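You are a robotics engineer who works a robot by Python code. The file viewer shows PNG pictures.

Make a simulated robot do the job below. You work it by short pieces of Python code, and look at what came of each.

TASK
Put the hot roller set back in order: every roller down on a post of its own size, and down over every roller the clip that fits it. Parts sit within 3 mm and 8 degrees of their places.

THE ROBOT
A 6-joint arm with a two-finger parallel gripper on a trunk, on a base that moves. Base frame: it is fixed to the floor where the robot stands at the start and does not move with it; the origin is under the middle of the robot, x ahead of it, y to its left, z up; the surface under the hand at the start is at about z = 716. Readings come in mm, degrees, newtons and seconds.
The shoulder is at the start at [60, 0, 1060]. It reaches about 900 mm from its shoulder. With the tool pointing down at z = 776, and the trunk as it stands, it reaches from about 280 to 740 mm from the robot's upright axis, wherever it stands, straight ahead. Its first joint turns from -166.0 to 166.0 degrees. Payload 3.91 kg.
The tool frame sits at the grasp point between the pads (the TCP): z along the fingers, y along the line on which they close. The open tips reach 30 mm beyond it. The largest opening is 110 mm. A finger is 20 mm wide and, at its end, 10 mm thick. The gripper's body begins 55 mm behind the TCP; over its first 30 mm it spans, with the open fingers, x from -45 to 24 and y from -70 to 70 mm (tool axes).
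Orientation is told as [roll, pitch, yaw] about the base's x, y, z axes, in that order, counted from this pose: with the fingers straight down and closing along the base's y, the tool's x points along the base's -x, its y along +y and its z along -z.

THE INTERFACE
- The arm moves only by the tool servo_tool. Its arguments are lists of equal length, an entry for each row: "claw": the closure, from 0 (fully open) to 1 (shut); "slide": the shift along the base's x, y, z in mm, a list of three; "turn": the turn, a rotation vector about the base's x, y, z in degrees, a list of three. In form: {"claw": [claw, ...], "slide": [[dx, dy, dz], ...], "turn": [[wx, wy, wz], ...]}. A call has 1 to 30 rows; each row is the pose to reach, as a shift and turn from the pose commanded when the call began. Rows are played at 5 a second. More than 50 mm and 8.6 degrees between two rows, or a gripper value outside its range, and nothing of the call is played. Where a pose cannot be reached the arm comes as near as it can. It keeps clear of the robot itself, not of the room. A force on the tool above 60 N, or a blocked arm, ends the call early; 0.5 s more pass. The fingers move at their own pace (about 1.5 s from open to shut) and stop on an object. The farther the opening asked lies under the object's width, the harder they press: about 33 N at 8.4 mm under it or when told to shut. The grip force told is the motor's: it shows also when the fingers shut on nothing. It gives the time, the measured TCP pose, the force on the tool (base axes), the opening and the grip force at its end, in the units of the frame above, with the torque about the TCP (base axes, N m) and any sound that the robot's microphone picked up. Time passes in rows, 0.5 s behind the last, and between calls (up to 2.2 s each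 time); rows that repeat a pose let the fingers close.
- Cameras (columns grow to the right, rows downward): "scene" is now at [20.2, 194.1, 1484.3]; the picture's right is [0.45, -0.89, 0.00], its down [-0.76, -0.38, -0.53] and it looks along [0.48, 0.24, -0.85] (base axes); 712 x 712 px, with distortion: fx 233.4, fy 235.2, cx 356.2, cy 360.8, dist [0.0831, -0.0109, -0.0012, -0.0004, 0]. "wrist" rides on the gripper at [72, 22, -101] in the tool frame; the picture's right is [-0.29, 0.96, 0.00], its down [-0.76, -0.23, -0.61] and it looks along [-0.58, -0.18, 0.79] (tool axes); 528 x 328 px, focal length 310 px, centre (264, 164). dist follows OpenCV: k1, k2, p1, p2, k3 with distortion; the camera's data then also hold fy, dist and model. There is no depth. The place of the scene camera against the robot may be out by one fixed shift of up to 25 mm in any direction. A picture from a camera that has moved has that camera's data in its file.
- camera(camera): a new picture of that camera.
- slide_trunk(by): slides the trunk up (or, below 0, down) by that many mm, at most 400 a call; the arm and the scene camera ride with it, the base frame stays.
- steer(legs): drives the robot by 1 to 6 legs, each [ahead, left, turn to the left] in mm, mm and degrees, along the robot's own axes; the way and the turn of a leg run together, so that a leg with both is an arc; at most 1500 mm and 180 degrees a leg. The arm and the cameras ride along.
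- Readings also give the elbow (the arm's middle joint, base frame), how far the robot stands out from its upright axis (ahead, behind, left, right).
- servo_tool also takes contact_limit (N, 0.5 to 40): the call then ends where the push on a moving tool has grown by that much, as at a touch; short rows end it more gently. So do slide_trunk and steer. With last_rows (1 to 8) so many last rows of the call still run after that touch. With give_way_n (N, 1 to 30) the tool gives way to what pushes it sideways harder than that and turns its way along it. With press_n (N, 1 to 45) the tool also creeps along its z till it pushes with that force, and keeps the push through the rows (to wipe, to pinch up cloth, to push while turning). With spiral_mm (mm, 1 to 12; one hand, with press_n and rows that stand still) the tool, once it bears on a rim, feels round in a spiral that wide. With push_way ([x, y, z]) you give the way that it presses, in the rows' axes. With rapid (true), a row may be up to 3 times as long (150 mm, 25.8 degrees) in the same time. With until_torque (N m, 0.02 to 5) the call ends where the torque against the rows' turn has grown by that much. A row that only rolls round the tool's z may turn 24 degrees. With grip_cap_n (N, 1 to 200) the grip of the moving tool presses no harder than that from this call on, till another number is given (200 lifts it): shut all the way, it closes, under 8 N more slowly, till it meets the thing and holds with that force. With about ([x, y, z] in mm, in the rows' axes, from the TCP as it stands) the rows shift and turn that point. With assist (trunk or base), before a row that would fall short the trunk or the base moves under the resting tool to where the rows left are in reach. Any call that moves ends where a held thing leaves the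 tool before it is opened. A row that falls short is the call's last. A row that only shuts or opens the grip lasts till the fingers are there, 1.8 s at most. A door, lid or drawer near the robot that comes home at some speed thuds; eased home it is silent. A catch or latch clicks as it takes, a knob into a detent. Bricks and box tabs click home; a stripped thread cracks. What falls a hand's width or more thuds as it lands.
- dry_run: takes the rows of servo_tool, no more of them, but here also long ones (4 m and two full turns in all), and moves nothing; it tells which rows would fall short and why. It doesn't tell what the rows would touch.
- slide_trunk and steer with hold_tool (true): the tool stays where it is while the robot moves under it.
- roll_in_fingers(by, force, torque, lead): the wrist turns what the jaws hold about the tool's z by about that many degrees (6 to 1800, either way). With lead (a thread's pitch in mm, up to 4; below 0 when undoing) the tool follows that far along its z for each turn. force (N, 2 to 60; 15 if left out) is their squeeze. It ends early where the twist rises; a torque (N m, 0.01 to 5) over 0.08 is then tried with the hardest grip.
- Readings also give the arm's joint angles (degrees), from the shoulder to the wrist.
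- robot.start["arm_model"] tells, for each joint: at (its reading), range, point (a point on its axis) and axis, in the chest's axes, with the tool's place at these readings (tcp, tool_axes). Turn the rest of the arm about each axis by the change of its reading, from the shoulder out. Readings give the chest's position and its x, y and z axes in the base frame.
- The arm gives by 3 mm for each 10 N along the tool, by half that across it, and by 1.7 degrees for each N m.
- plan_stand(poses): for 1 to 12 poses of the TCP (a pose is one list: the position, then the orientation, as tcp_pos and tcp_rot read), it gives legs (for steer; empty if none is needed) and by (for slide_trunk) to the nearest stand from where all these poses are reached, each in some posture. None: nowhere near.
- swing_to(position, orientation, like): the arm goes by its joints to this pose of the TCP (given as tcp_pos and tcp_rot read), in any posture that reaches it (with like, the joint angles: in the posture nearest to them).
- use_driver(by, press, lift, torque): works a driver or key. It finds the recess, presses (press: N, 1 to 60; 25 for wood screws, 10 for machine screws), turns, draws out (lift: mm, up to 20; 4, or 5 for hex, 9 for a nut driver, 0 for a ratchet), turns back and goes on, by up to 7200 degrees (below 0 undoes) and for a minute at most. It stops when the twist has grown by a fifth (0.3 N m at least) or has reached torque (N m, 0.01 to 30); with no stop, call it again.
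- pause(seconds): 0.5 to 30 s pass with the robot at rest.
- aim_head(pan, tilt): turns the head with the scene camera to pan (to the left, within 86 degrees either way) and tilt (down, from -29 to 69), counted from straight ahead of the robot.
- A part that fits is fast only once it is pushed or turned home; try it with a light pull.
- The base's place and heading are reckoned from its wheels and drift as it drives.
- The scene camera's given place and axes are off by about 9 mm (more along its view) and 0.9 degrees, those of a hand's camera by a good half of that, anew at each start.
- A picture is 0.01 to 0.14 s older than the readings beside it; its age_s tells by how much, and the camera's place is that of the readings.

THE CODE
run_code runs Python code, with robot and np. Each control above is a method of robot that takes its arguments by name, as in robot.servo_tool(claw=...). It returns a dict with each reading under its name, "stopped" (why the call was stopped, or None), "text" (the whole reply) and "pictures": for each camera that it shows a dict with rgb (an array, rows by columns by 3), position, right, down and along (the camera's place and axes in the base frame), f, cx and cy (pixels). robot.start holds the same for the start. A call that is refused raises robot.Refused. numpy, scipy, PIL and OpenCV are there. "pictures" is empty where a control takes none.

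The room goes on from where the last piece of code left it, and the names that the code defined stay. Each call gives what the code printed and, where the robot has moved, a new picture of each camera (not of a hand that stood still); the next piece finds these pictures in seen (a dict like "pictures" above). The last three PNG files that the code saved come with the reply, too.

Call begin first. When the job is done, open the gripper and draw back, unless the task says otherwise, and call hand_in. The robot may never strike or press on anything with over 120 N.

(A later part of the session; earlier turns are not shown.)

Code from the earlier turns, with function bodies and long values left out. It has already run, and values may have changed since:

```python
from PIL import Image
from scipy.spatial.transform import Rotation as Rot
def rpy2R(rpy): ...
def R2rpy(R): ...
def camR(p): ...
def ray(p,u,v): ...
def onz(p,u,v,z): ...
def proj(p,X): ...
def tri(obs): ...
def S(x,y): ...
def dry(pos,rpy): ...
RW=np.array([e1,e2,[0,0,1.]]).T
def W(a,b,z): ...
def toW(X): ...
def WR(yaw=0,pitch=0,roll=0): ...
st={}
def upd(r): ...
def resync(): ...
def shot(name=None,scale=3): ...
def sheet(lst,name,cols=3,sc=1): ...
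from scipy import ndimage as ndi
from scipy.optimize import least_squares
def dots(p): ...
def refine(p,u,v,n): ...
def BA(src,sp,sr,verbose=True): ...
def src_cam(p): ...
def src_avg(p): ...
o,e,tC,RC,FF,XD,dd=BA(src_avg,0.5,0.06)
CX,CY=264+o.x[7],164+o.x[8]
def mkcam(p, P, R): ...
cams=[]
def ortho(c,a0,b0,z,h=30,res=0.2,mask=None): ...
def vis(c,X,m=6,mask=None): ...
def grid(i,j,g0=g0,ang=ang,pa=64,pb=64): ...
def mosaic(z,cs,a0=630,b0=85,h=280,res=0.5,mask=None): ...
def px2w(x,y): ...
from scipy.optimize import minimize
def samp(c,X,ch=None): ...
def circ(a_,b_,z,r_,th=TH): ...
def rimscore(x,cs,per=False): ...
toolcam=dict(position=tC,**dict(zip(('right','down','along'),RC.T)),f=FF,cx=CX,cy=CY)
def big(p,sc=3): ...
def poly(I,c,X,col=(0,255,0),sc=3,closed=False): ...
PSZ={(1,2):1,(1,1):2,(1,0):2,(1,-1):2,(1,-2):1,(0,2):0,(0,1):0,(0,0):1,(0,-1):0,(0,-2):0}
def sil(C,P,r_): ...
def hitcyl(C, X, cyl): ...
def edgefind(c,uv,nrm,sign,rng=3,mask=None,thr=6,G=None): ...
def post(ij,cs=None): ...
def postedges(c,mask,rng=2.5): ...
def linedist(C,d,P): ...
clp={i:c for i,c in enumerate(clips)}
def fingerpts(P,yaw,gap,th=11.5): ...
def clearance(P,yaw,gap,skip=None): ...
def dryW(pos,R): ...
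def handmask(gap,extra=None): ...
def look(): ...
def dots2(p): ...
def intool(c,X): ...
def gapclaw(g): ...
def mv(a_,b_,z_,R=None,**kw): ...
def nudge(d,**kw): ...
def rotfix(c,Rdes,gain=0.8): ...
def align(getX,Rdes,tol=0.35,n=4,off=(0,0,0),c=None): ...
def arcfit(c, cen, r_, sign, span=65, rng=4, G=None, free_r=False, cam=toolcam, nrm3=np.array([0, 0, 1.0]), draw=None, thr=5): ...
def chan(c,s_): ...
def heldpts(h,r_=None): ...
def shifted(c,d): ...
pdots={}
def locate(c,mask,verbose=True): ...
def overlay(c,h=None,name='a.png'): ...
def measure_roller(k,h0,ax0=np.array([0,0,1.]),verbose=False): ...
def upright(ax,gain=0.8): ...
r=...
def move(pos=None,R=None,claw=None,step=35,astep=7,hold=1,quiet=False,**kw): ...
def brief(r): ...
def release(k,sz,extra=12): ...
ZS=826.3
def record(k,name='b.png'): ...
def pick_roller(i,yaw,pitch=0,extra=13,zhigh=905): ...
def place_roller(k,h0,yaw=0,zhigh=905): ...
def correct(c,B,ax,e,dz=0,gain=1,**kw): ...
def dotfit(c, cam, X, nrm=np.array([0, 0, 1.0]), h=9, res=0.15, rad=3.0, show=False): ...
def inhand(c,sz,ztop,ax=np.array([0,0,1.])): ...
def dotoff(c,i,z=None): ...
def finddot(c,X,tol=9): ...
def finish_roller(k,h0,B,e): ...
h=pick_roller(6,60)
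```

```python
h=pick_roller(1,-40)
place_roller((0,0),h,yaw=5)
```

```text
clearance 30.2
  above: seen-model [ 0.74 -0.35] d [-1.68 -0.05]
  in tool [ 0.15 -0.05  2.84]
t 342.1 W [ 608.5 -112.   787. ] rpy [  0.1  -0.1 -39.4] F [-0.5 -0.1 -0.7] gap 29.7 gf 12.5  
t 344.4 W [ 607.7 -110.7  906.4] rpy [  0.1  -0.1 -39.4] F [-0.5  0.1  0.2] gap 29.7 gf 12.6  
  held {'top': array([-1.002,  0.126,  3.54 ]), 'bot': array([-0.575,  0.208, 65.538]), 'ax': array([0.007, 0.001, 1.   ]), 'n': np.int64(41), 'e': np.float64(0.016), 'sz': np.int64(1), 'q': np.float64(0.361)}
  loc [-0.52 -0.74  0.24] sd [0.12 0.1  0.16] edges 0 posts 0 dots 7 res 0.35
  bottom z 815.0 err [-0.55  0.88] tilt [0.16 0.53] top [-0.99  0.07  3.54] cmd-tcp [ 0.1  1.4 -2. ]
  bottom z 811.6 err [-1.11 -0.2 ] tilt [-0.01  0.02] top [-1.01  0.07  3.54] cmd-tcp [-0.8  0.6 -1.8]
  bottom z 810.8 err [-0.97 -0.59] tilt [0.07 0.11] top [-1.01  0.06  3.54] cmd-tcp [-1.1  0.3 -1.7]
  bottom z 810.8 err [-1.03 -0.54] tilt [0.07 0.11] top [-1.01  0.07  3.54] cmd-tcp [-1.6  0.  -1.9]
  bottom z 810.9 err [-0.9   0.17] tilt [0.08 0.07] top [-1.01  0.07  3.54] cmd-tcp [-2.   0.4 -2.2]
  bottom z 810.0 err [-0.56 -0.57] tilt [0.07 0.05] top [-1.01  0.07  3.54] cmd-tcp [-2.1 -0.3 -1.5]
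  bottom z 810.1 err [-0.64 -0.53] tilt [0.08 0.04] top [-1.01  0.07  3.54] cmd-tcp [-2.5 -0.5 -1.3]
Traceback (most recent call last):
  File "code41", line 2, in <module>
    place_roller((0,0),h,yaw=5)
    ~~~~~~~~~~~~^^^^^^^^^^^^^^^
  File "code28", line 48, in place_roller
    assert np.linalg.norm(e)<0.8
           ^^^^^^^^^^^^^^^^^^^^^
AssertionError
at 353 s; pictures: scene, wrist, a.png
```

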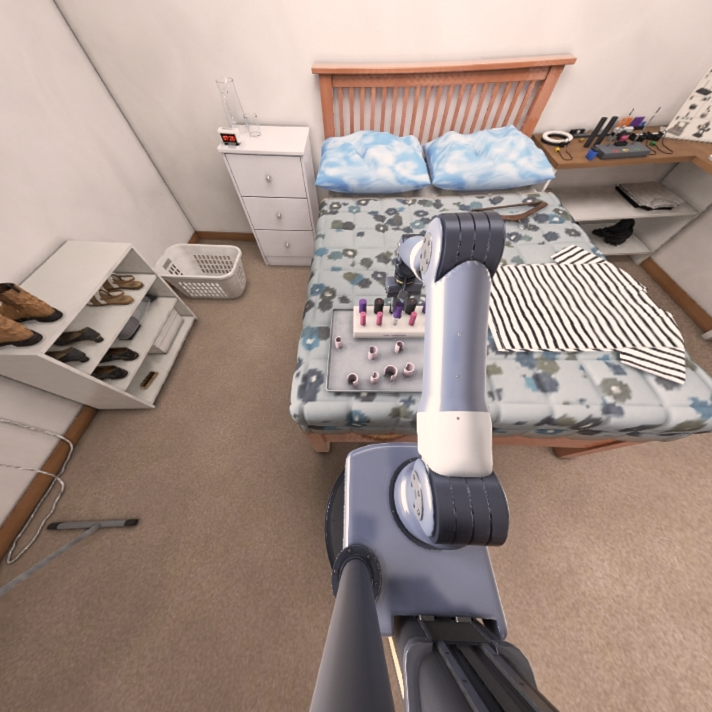

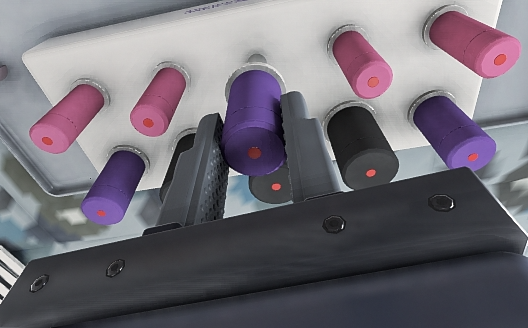

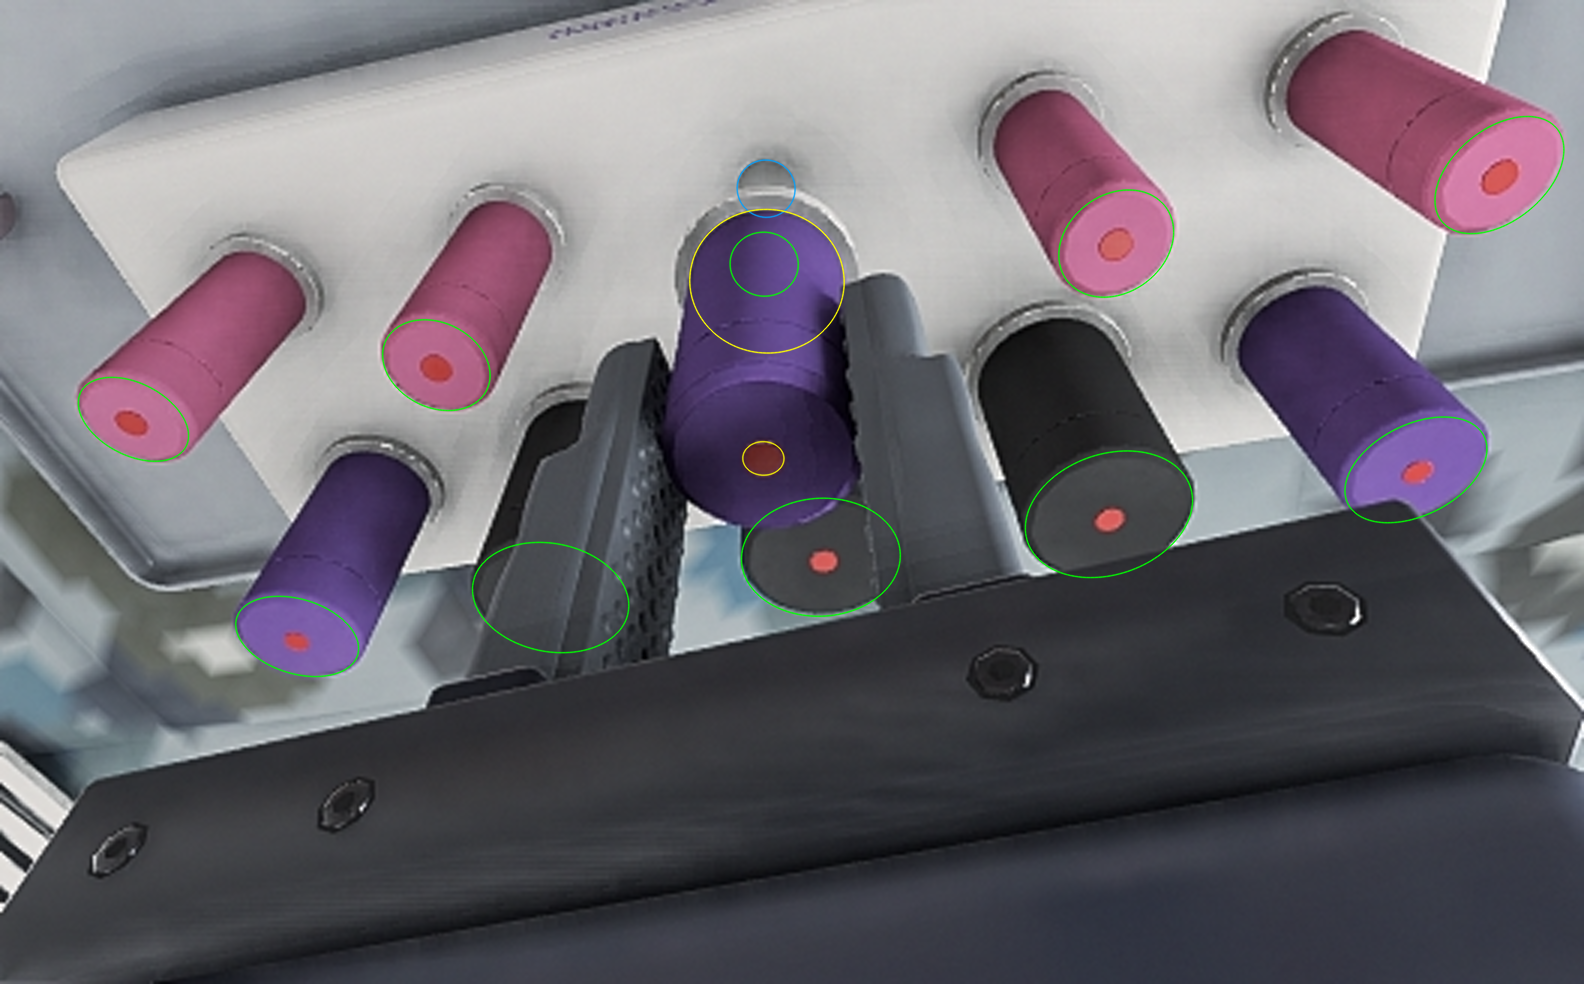

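```python
k=(0,0);h0=h
for it in range(10):
    c,h,B,ax,e=measure_roller(k,h0)
    if np.linalg.norm(e)<0.45 and B[2]<811.7: break
    correct(c,B,ax,e,810.5-B[2])
assert np.linalg.norm(e)<0.8
r=nudge([0,0,800-B[2]],step=2,contact_limit=5,hold=1);assert not r['stopped']
c,h,B,ax,e=measure_roller(k,h0);assert abs(h['top'][0]-h0['top'][0])<1 and np.linalg.norm(e)<1.3
finish_roller(k,h0,B,e)
```

```text
bottom z 811.2 err [0.25 0.39] tilt [0.08 0.07] top [-1.01  0.07  3.54] cmd-tcp [-1.9  0.2 -2. ]
  bottom z 810.2 err [ 0.41 -0.08] tilt [0.07 0.06] top [-1.    0.07  3.54] cmd-tcp [-1.7 -0.1 -1.6]
t 355.7 W [703.5  77.  870.6] rpy [ 0.2 -1.   5.5] F [ 1.4  1.  -0.2] gap 29.7 gf 12.1 STOP stopped in row 7: the force on the tool changed by as much a 
Traceback (most recent call last):
  File "code42", line 7, in <module>
    r=nudge([0,0,800-B[2]],step=2,contact_limit=5,hold=1);assert not r['stopped']
                                                                 ^^^^^^^^^^^^^^^^
AssertionError
at 356 s; pictures: scene, wrist
```

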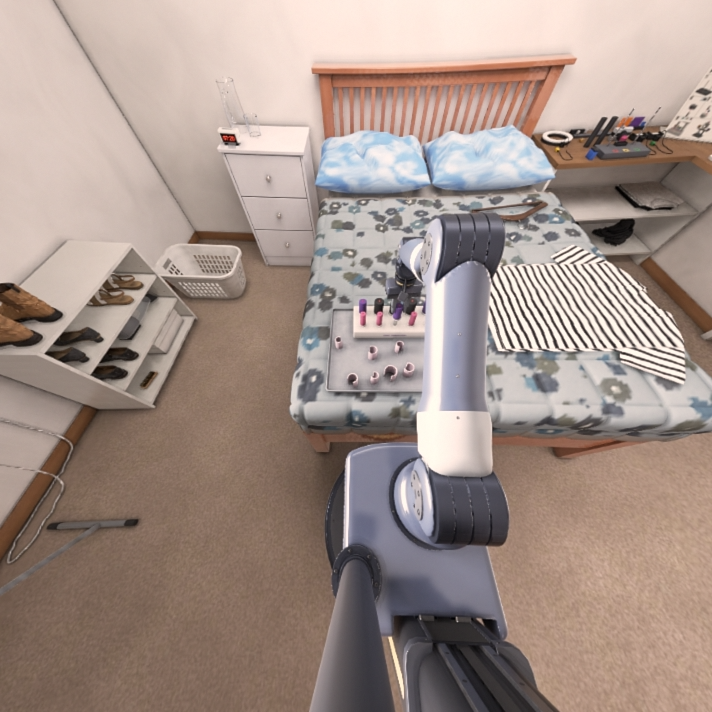

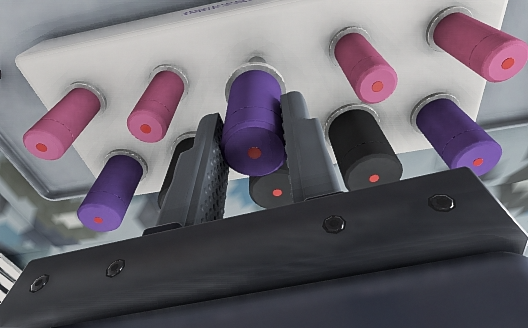

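```python
r=robot.pause(seconds=1);upd(r);brief(r)
c,h,B,ax,e=measure_roller(k,h0,verbose=True);overlay(c,h);print(h)
```

```text
t 356.7 W [703.5  77.  870.6] rpy [ 0.2 -1.   5.5] F [0.3 1.8 1. ] gap 29.7 gf 12.4  
  loc [ 0.06  0.62 -0.85] sd [0.12 0.1  0.17] edges 0 posts 0 dots 5 res 0.22
  bottom z 804.9 err [0.1  0.71] tilt [0.5  0.36] top [-1.01  0.07  3.54] cmd-tcp [-1.5  1.  -1. ]
{'top': array([-1.01333784,  0.07251661,  3.53960368]), 'bot': array([-0.56096991,  0.23560375, 65.53773886]), 'ax': array([0.00729626, 0.00263044, 0.99996992]), 'n': np.int64(41), 'e': np.float64(0.01681172507996287), 'sz': 1, 'q': 0.31870946288108826}
at 357 s; pictures: scene, wrist, a.png
```

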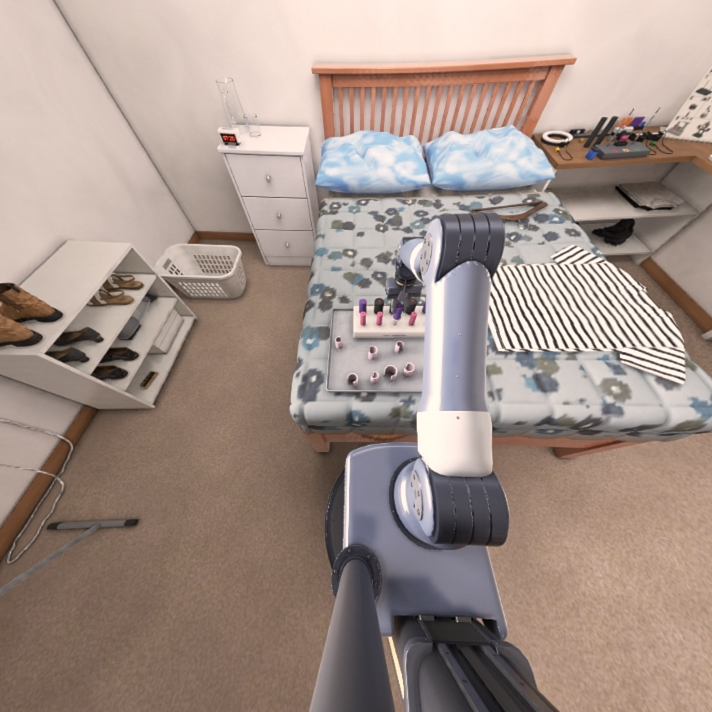

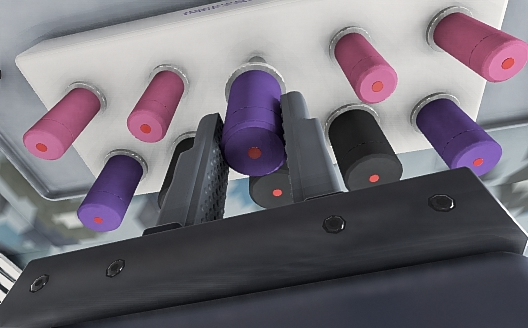

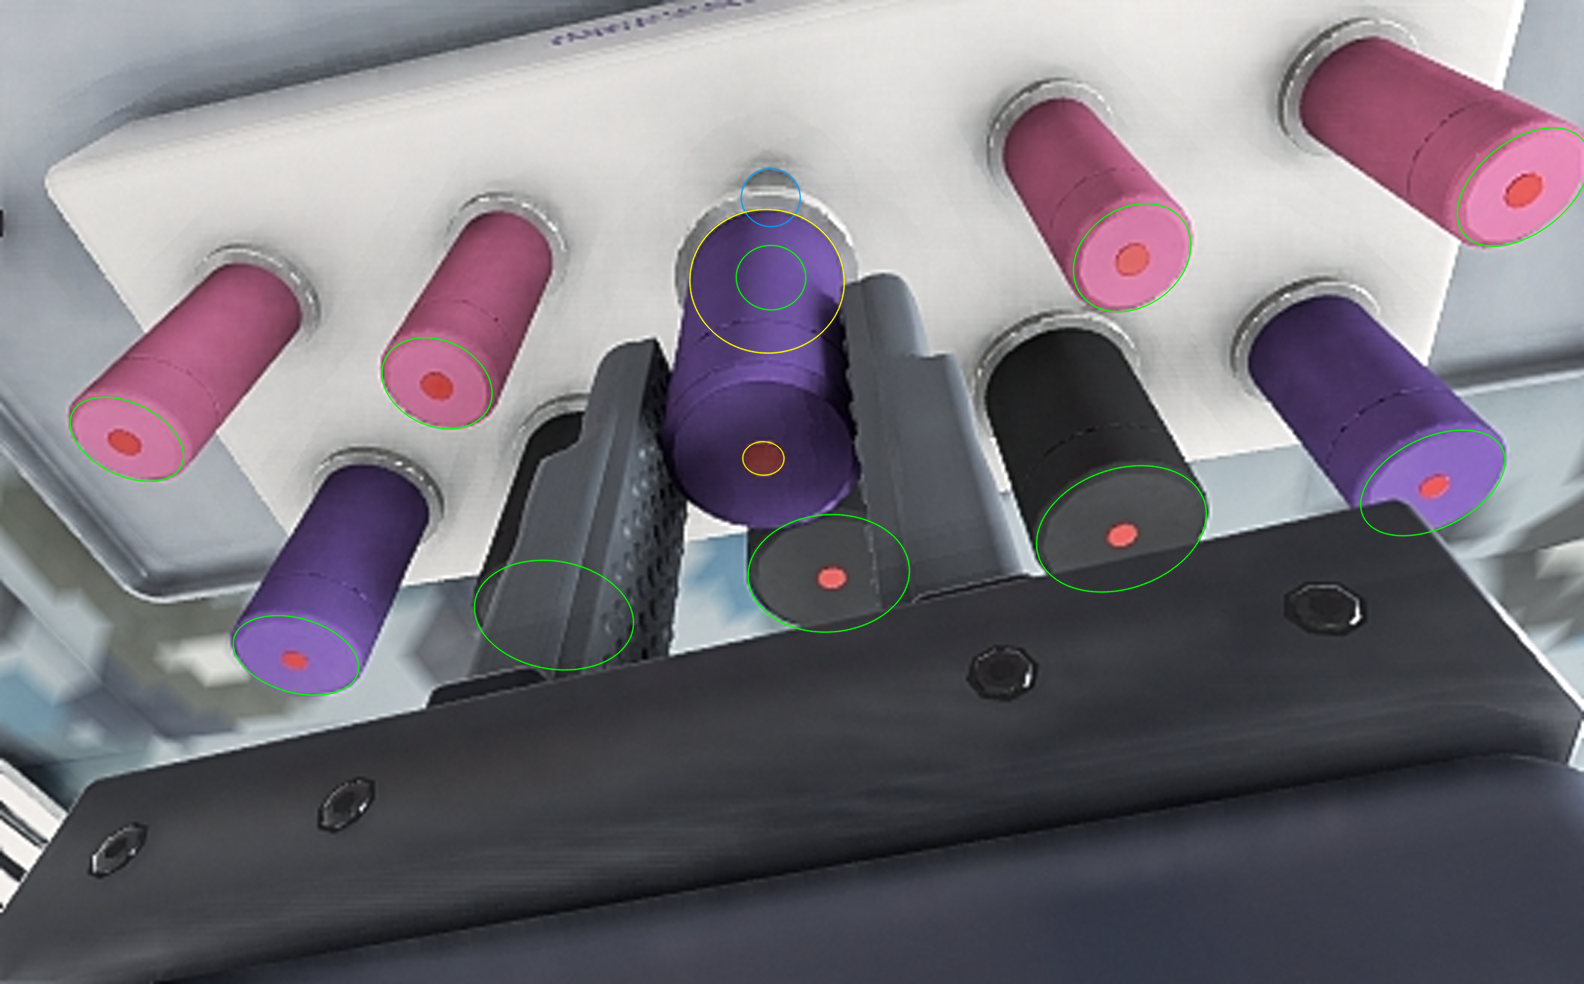

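```python
r=nudge([0.3,0.8,0.3],hold=2)
c,h,B,ax,e=measure_roller(k,h0)
r=nudge([*(e*.4),798-B[2]],step=1.5,contact_limit=6,hold=1)
c,h,B,ax,e=measure_roller(k,h0);assert not r['stopped'] and abs(h['top'][0]-h0['top'][0])<1 and np.linalg.norm(e)<1.3
finish_roller(k,h0,B,e)
```

```text
t 357.3 W [703.7  78.  870.6] rpy [ 0.1 -0.9  5.5] F [0.4 0.7 0.2] gap 29.7 gf 12.5  
  bottom z 805.0 err [-0.7  -0.44] tilt [0.45 0.28] top [-1.01  0.08  3.54] cmd-tcp [-2.   0.6 -0.7]
t 358.8 W [702.7  77.9 863.8] rpy [ 0.1 -0.9  5.5] F [ 0.5 -0.2  0. ] gap 29.7 gf 12.8  
  bottom z 798.4 err [-0.13  0.15] tilt [0.42 0.28] top [-1.    0.08  3.54] cmd-tcp [-1.8  1.  -1.1]
t 360.8 W [703.3  78.8 836.1] rpy [ 0.2 -1.1  5.6] F [3.8 0.6 1. ] gap 29.7 gf 12.8  
  bottom z 770.2 err [-0.5  -0.14] tilt [0.65 0.4 ] top [-1.01  0.08  3.54] cmd-tcp [-1.9  0.9 -1.3]
t 362.8 W [703.2  78.9 830.1] rpy [-0.1 -1.   5.5] F [ 2.9 -0.5  2.6] gap 29.7 gf 12.6  
  bottom z 763.4 err [-0.61 -0.13] tilt [0.59 0.16] top [-1.01  0.05  3.54] cmd-tcp [-2.1  0.6 -2.7]
t 367.4 W [701.9  77.7 905.3] rpy [ 0.  -0.9  5.5] F [0.6 0.2 0.6] gap 41.5 gf 0.1  
  loc [0.56 0.5  0.8 ] sd [0.13 0.11 0.2 ] edges 0 posts 0 dots 7 res 0.38
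seated dot - post [0.26 0.51]
at 367 s; pictures: scene, wrist, b.png
```

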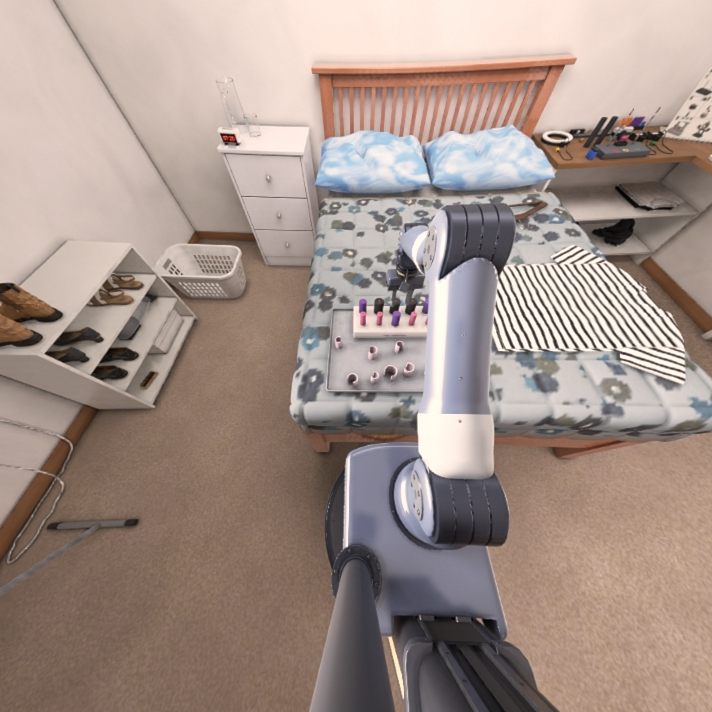

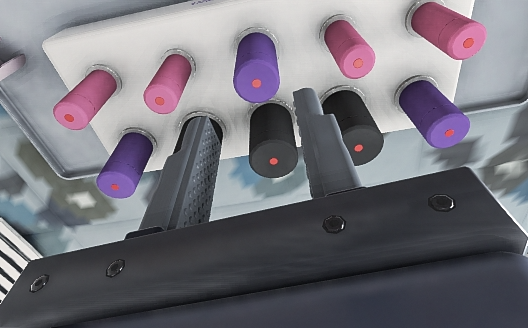

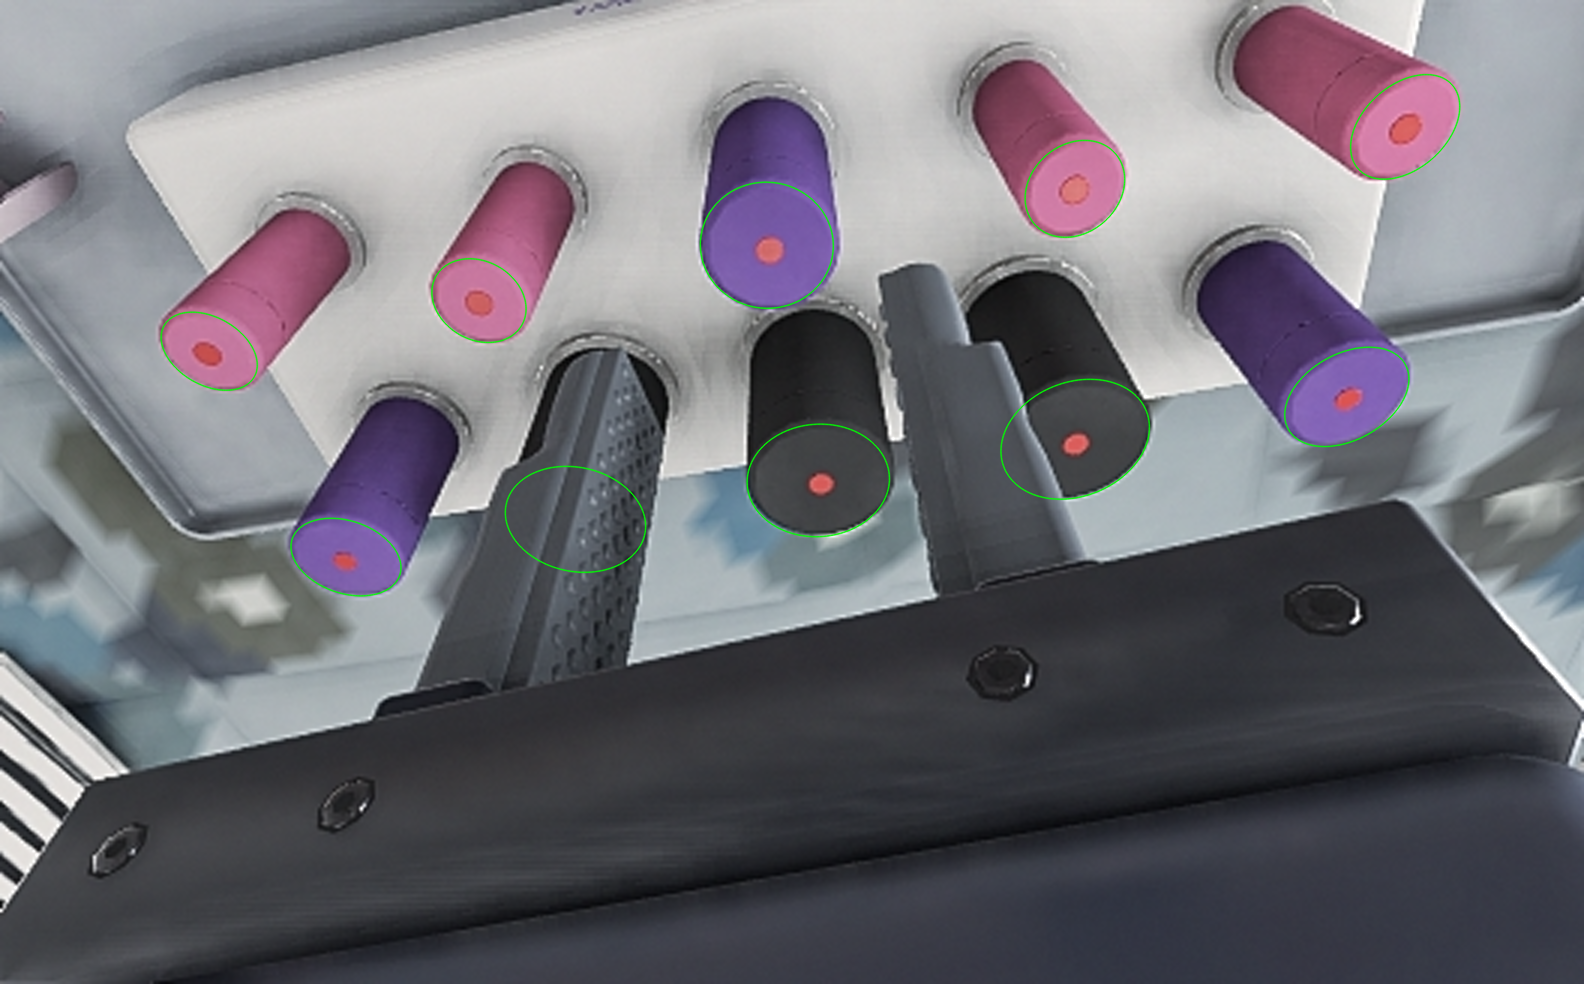

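```python
def survey(plan):
    cs=[]
    for a_,b_,z_,yw,pt in plan:
        mv(a_,b_,z_,WR(yw,pt),hold=3,quiet=True,claw=0);cs.append(look())
    return cs
def dotBA(cs):
    keys=list(PSZ);ob=[]
    for n,c in enumerate(cs):
        for j,k_ in enumerate(keys):
            X=np.r_[post(k_),ZS]
            if vis(c,X,7):
                Y,q=dotfit(c,c,X)
                if q>0.04: ob.append((n,j,*proj(c,Y)[0]))
    ob=np.array(ob);X0_=np.array([[*post(k_),ZS] for k_ in keys]);N=len(cs)
    Kk=ob[:,0].astype(int);Jj=ob[:,1].astype(int);Cc=np.array([c['position'] for c in cs]);Rr=np.array([camR(c) for c in cs])
    def f(x,raw=False):
        X=X0_+x[:30].reshape(10,3);d=x[30:].reshape(N,6)
        v=X[Jj]-Cc[Kk]-d[Kk,:3];v=Rot.from_rotvec(d[Kk,3:],degrees=True).apply(v);q=np.einsum('nij,nj->ni',Rr[Kk],v)
        e=np.c_[CX+FF*q[:,0]/q[:,2],CY+FF*q[:,1]/q[:,2]]-ob[:,2:]
        if raw: return X,d,e
        return np.r_[e.ravel()/.2,d[:,:3].ravel()/.45,d[:,3:].ravel()/.06,x[:30]/20]
    o=least_squares(f,np.zeros(30+6*N),loss='soft_l1');X,d,e=f(o.x,True)
    print('rms',e.std().round(2))
    for j,k_ in enumerate(keys): print(k_,PSZ[k_],'n',(Jj==j).sum(),'off',(X[j,:2]-post(k_)).round(2),'z',X[j,2].round(2))
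    return dict(zip(keys,X)),[shifted(c,dd_[:3]) for c,dd_ in zip(cs,d)]
mv(*toW(st['cpos'])[:2],940,quiet=True)
plan2=[(700,75,950,10,0),(700,-20,950,15,0),(740,-40,950,70,0),(740,90,950,95,0),(700,75,990,15,10),(700,190,950,10,0),(740,200,950,-55,0),(740,70,950,-75,0),(640,75,950,15,-10)]
cs2=survey(plan2);pd2,cs2=dotBA(cs2);sheet(cs2,'a.png')
```

```text
rms 0.11
(1, 2) 1 n 5 off [-0.82 -0.36] z 826.05
(1, 1) 2 n 6 off [-0.25 -0.3 ] z 825.6
(1, 0) 2 n 7 off [-0.69  0.32] z 825.89
(1, -1) 2 n 7 off [-0.67  0.12] z 825.75
(1, -2) 1 n 3 off [-0.16 -0.27] z 826.21
(0, 2) 0 n 4 off [-0.51 -0.66] z 825.97
(0, 1) 0 n 7 off [-0.78 -0.52] z 826.03
(0, 0) 1 n 9 off [-0.13  0.25] z 826.1
(0, -1) 0 n 8 off [-0.43  0.04] z 826.11
(0, -2) 0 n 6 off [-0.4  -0.15] z 826.13
at 387 s; pictures: scene, wrist, a.png
```

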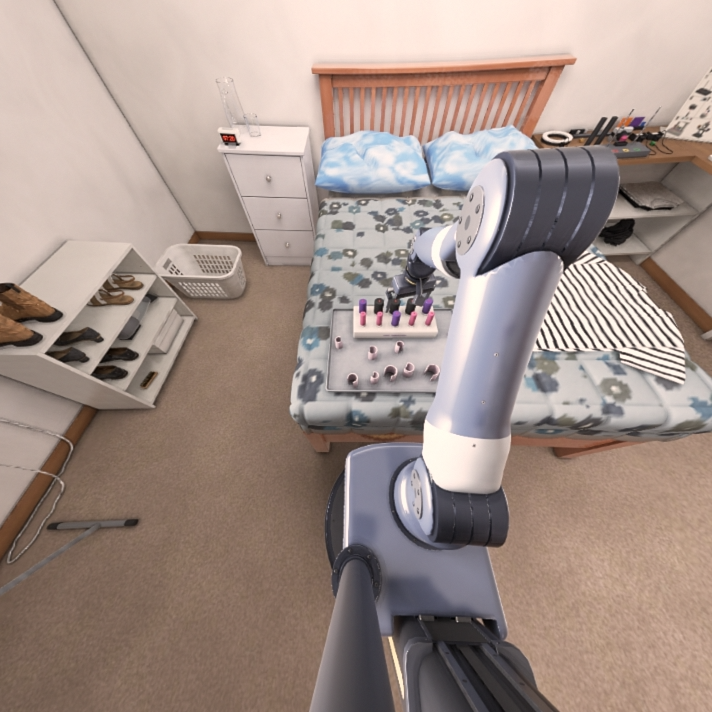

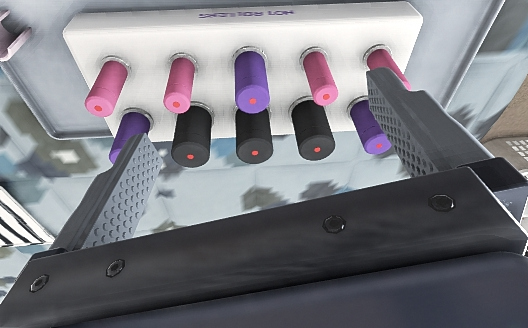

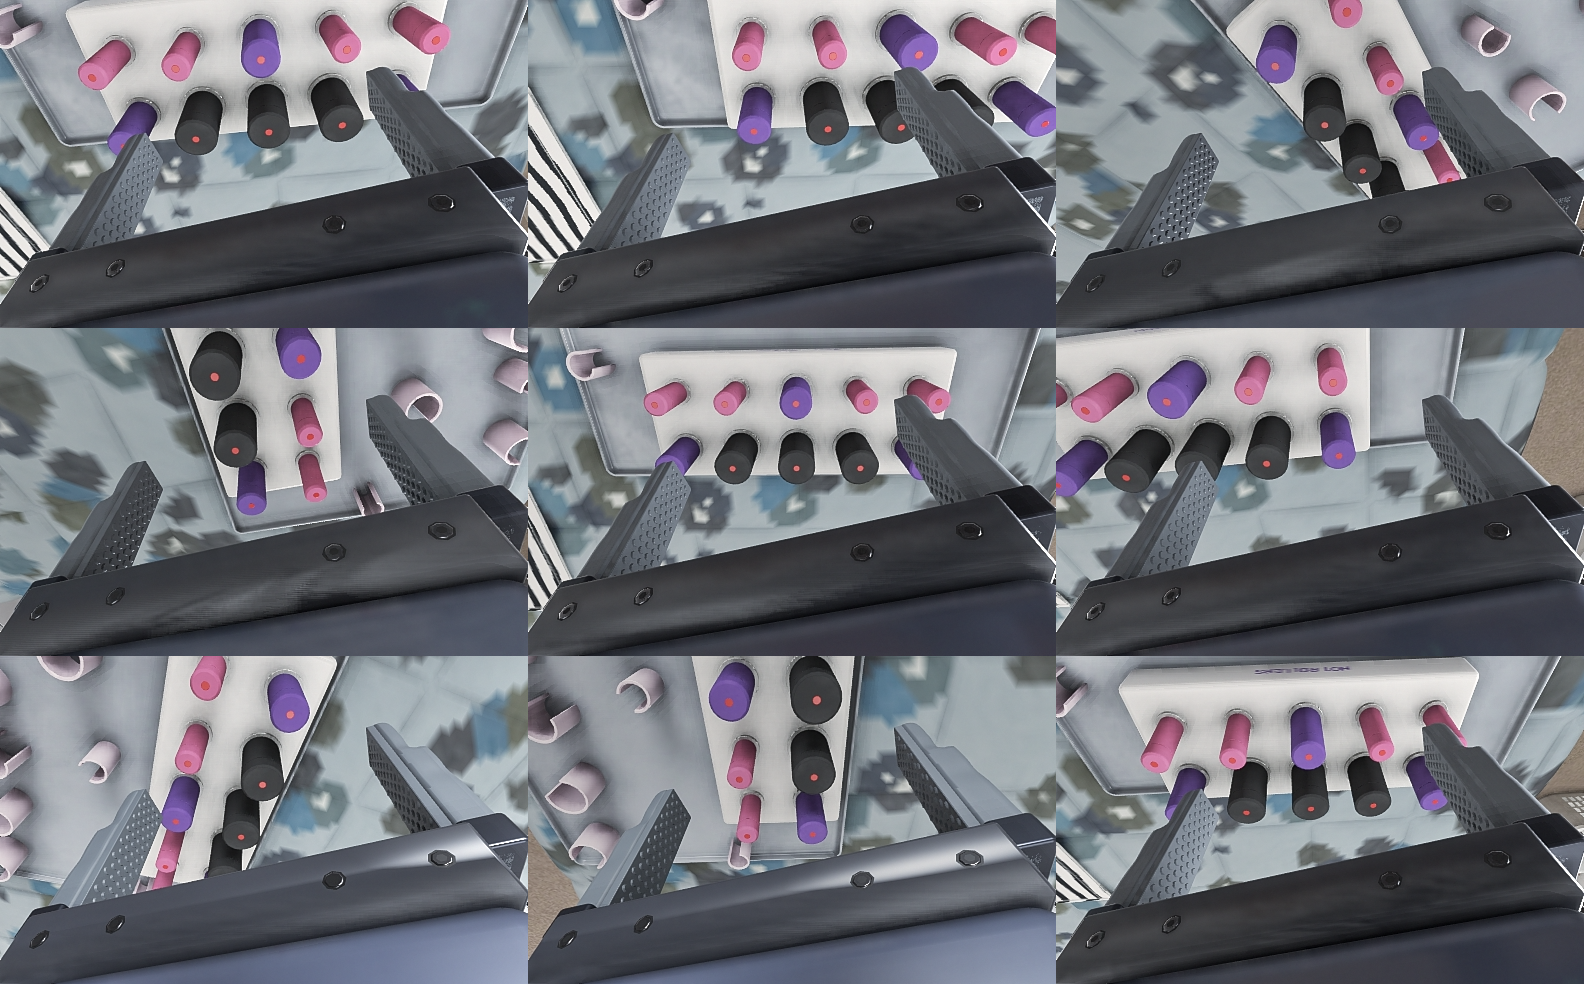

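```python
pdots.update(pd2);ZS=826.0
ZC=764.55;HC=44.;RM=[13.,17.,21.];WH=1.25
def rimfit(c,cam,X,r_,gapdir,mask,search=3.,G=None):
    # bright rim of known radius and height; gapdir in degrees in the frame of cam
    G=c['rgb'].astype(np.float32).mean(2) if G is None else G
    th=np.radians(gapdir+np.arange(52,309,3.));X=np.array(X,float)
    def sm(P):
        uv=proj(cam,P);ui=np.clip(uv.round().astype(int),0,[527,327])
        return ndi.map_coordinates(G,[uv[:,1],uv[:,0]],order=1,mode='nearest'),(mask[ui[:,1],ui[:,0]]==0)&(uv[:,1]>1)
    ok=sm(circ(*X,r_+3,th))[1]&sm(circ(*X,r_,th))[1]
    def sc(d):
        f=lambda dr: sm(circ(X[0]+d[0],X[1]+d[1],X[2],r_+dr,th))[0][ok]
        a=f(-.8)-f(-1.7);b=f(.8)-f(1.7)
        return np.mean(np.tanh(a/25)+np.tanh(b/25))
    g=np.arange(-search,search+.01,.5);best=max(((sc((x,y)),x,y) for x in g for y in g))
    o=minimize(lambda d:-sc(d),best[1:],method='Nelder-Mead',options=dict(initial_simplex=np.array(best[1:])+[[0,0],[.3,0],[0,.3]],xatol=.01,fatol=1e-4))
    return X+[*o.x,0],-o.fun,int(ok.sum())
def clipseen(c,i):
    cl_=clp[i];X,q,n=rimfit(c,c,[*cl_['x'][:2],ZC],RM[cl_['s']],cl_['gap'],handmask(c['gap']));return X,q,n
def drawclip(I,cam,X,r_,gapdir,ax,sc=3):
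    th=np.radians(gapdir+np.arange(42,319,3.))
    for rr in(r_-WH,r_+WH): poly(I,cam,circ(*X,rr,th),(0,255,0),sc)
    poly(I,cam,circ(*(X+ax*HC),r_+WH,th),(255,255,0),sc)
# tray rim height
print('tray corner',tri([(cams[0],139,20),(cams[23],1097-1056,384-328)]))
i=7;P=clp[i]['x'][:2];yw=clp[i]['gap'];sz=clp[i]['s']
print(yw,clearance(P,yw,2*(RM[sz]+WH)+13,('c',i)),dryW([*P,770],WR(yw)))
mv(*P,905,WR(yw),claw=gapclaw(2*(RM[sz]+WH)+13))
mv(*P,805,hold=2)
c=look();X,q,n=clipseen(c,i);print(X,P,q,n,intool(c,X))
I=big(c);drawclip(I,c,X,RM[sz],clp[i]['gap'],np.array([0,0,-1.]));Image.fromarray(I).save('a.png')
```

```text
tray corner [ 432.25287113 -176.97398472  726.19836022]
136.5 27.603217905371253 every row is in reach
t 390.7 W [494.5 106.7 907.1] rpy [  0.6  -0.8 136.9] F [1.1 0.  0.3] gap 57.3 gf 0.1  
t 391.7 W [498.  108.9 804.8] rpy [  0.7  -0.9 136.8] F [ 0.  -0.1 -1. ] gap 57.3 gf 0.1  
[494.96942023 108.17465897 764.55      ] [494.71133703 109.06760357] 1.7883025407791138 86 [-0.97875738  1.77928216 40.63469622]
at 392 s; pictures: scene, wrist, a.png
```

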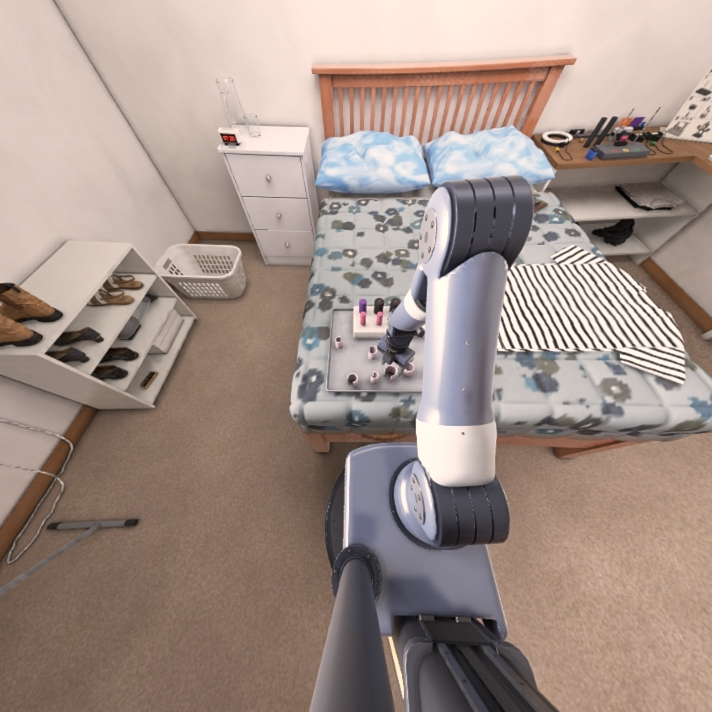

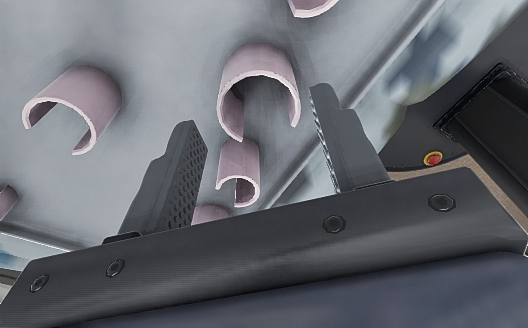

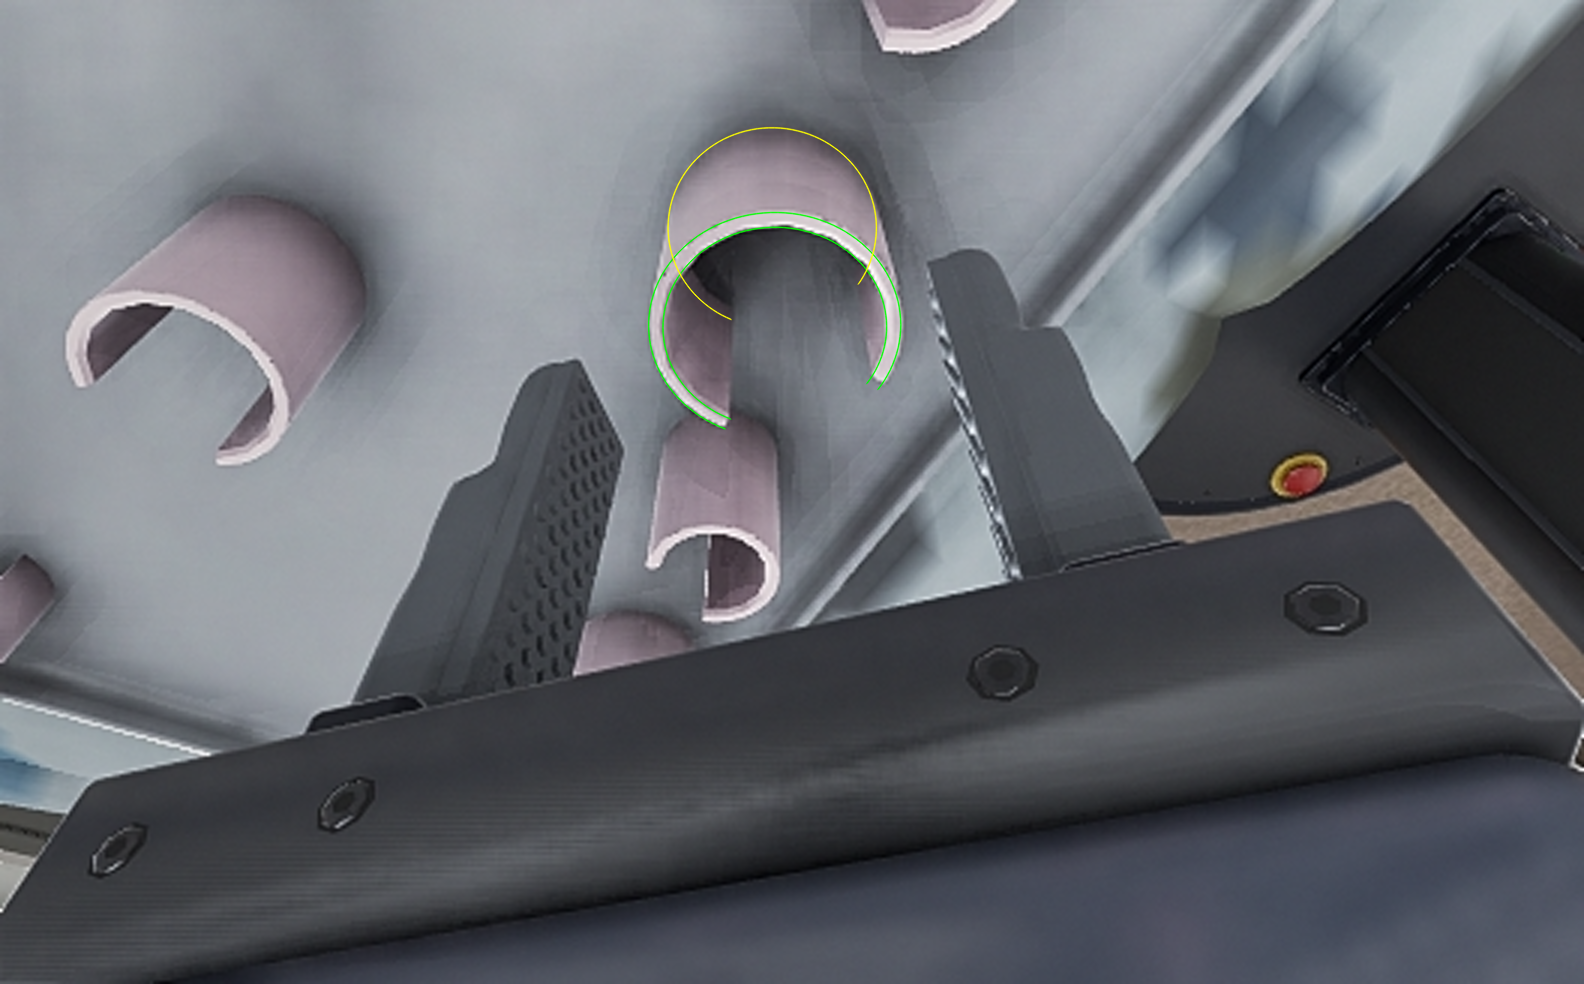

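```python
def retrim(c): st['cR']=RW@c['Rt']
def clip_down(i,Rd,c,X,zt=5.5):
    retrim(c);d=(X-c['tcp'])[:2];assert np.linalg.norm(d)<6
    nudge([*d,0],R=Rd,quiet=True)
    r=nudge([0,0,ZC+zt-c['tcp'][2]],step=10,contact_limit=5,hold=2,quiet=True);assert not r['stopped']
    for it in range(7):
        c=look();X,q,n=clipseen(c,i);t=intool(c,X);d=(X-c['tcp'])[:2];ax=c['Rt'].T@[0,0,-1.]
        print('  in tool',t.round(2),'q',round(q,2),n,'tilt',np.degrees(ax[:2]).round(2));assert q>0.6
        if abs(t[1]-0.2)<0.5 and abs(t[0])<1.3 and np.linalg.norm(ax[:2])<0.01: break
        assert np.linalg.norm(d)<5
        nudge([*(d*.6),0],R=rotfix(c,Rd),quiet=True,hold=2)
    return c,X,t,ax
c,X,t,ax=clip_down(i,WR(yw),c,X)
I=big(c);drawclip(I,c,X,RM[sz],clp[i]['gap'],np.array([0,0,-1.]));Image.fromarray(I).save('a.png')
r=move(claw=1,hold=7,grip_cap_n=12)
c=look();X,q,n=clipseen(c,i);t2=intool(c,X);print(t2,q,n)
r=nudge([0,0,12],step=6,contact_limit=8,hold=0,quiet=True);assert not r['stopped']
r=nudge([0,0,905-toW(st['cpos'])[2]],step=25,hold=2)
c=look();zt=(t[2]+t2[2])/2
top,q,n=rimfit(c,toolcam,[0,0,zt],RM[sz],180,handmask(c['gap']));print(top,q,n)
I=big(c);drawclip(I,toolcam,top,RM[sz],180,ax);Image.fromarray(I).save('b.png')
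```

```text
in tool [ 1.96 -2.45  6.57] q 1.79 61 tilt [0.23 0.07]
  in tool [ 0.09 -0.93  7.18] q 1.71 64 tilt [0.16 0.06]
  in tool [-0.21 -0.76  7.1 ] q 1.75 66 tilt [0.22 0.07]
  in tool [-0.32  0.31  5.99] q 1.82 69 tilt [-0.16 -0.37]
t 399.1 W [494.9 108.2 773. ] rpy [  0.2   0.2 136.8] F [-0.5 -0.3  2.2] gap 44.3 gf 9.2  
[-0.45896282  0.21938692  7.86805845] 1.683452844619751 34
t 402.3 W [494.1 107.9 904.9] rpy [2.000e-01 1.000e-01 1.368e+02] F [ 0.2  1.2 -0.4] gap 44.3 gf 9.7  
[ 0.0424696  -0.22106638  6.93141624] 1.4570223093032837 33
at 402 s; pictures: scene, wrist, a.png, b.png
```

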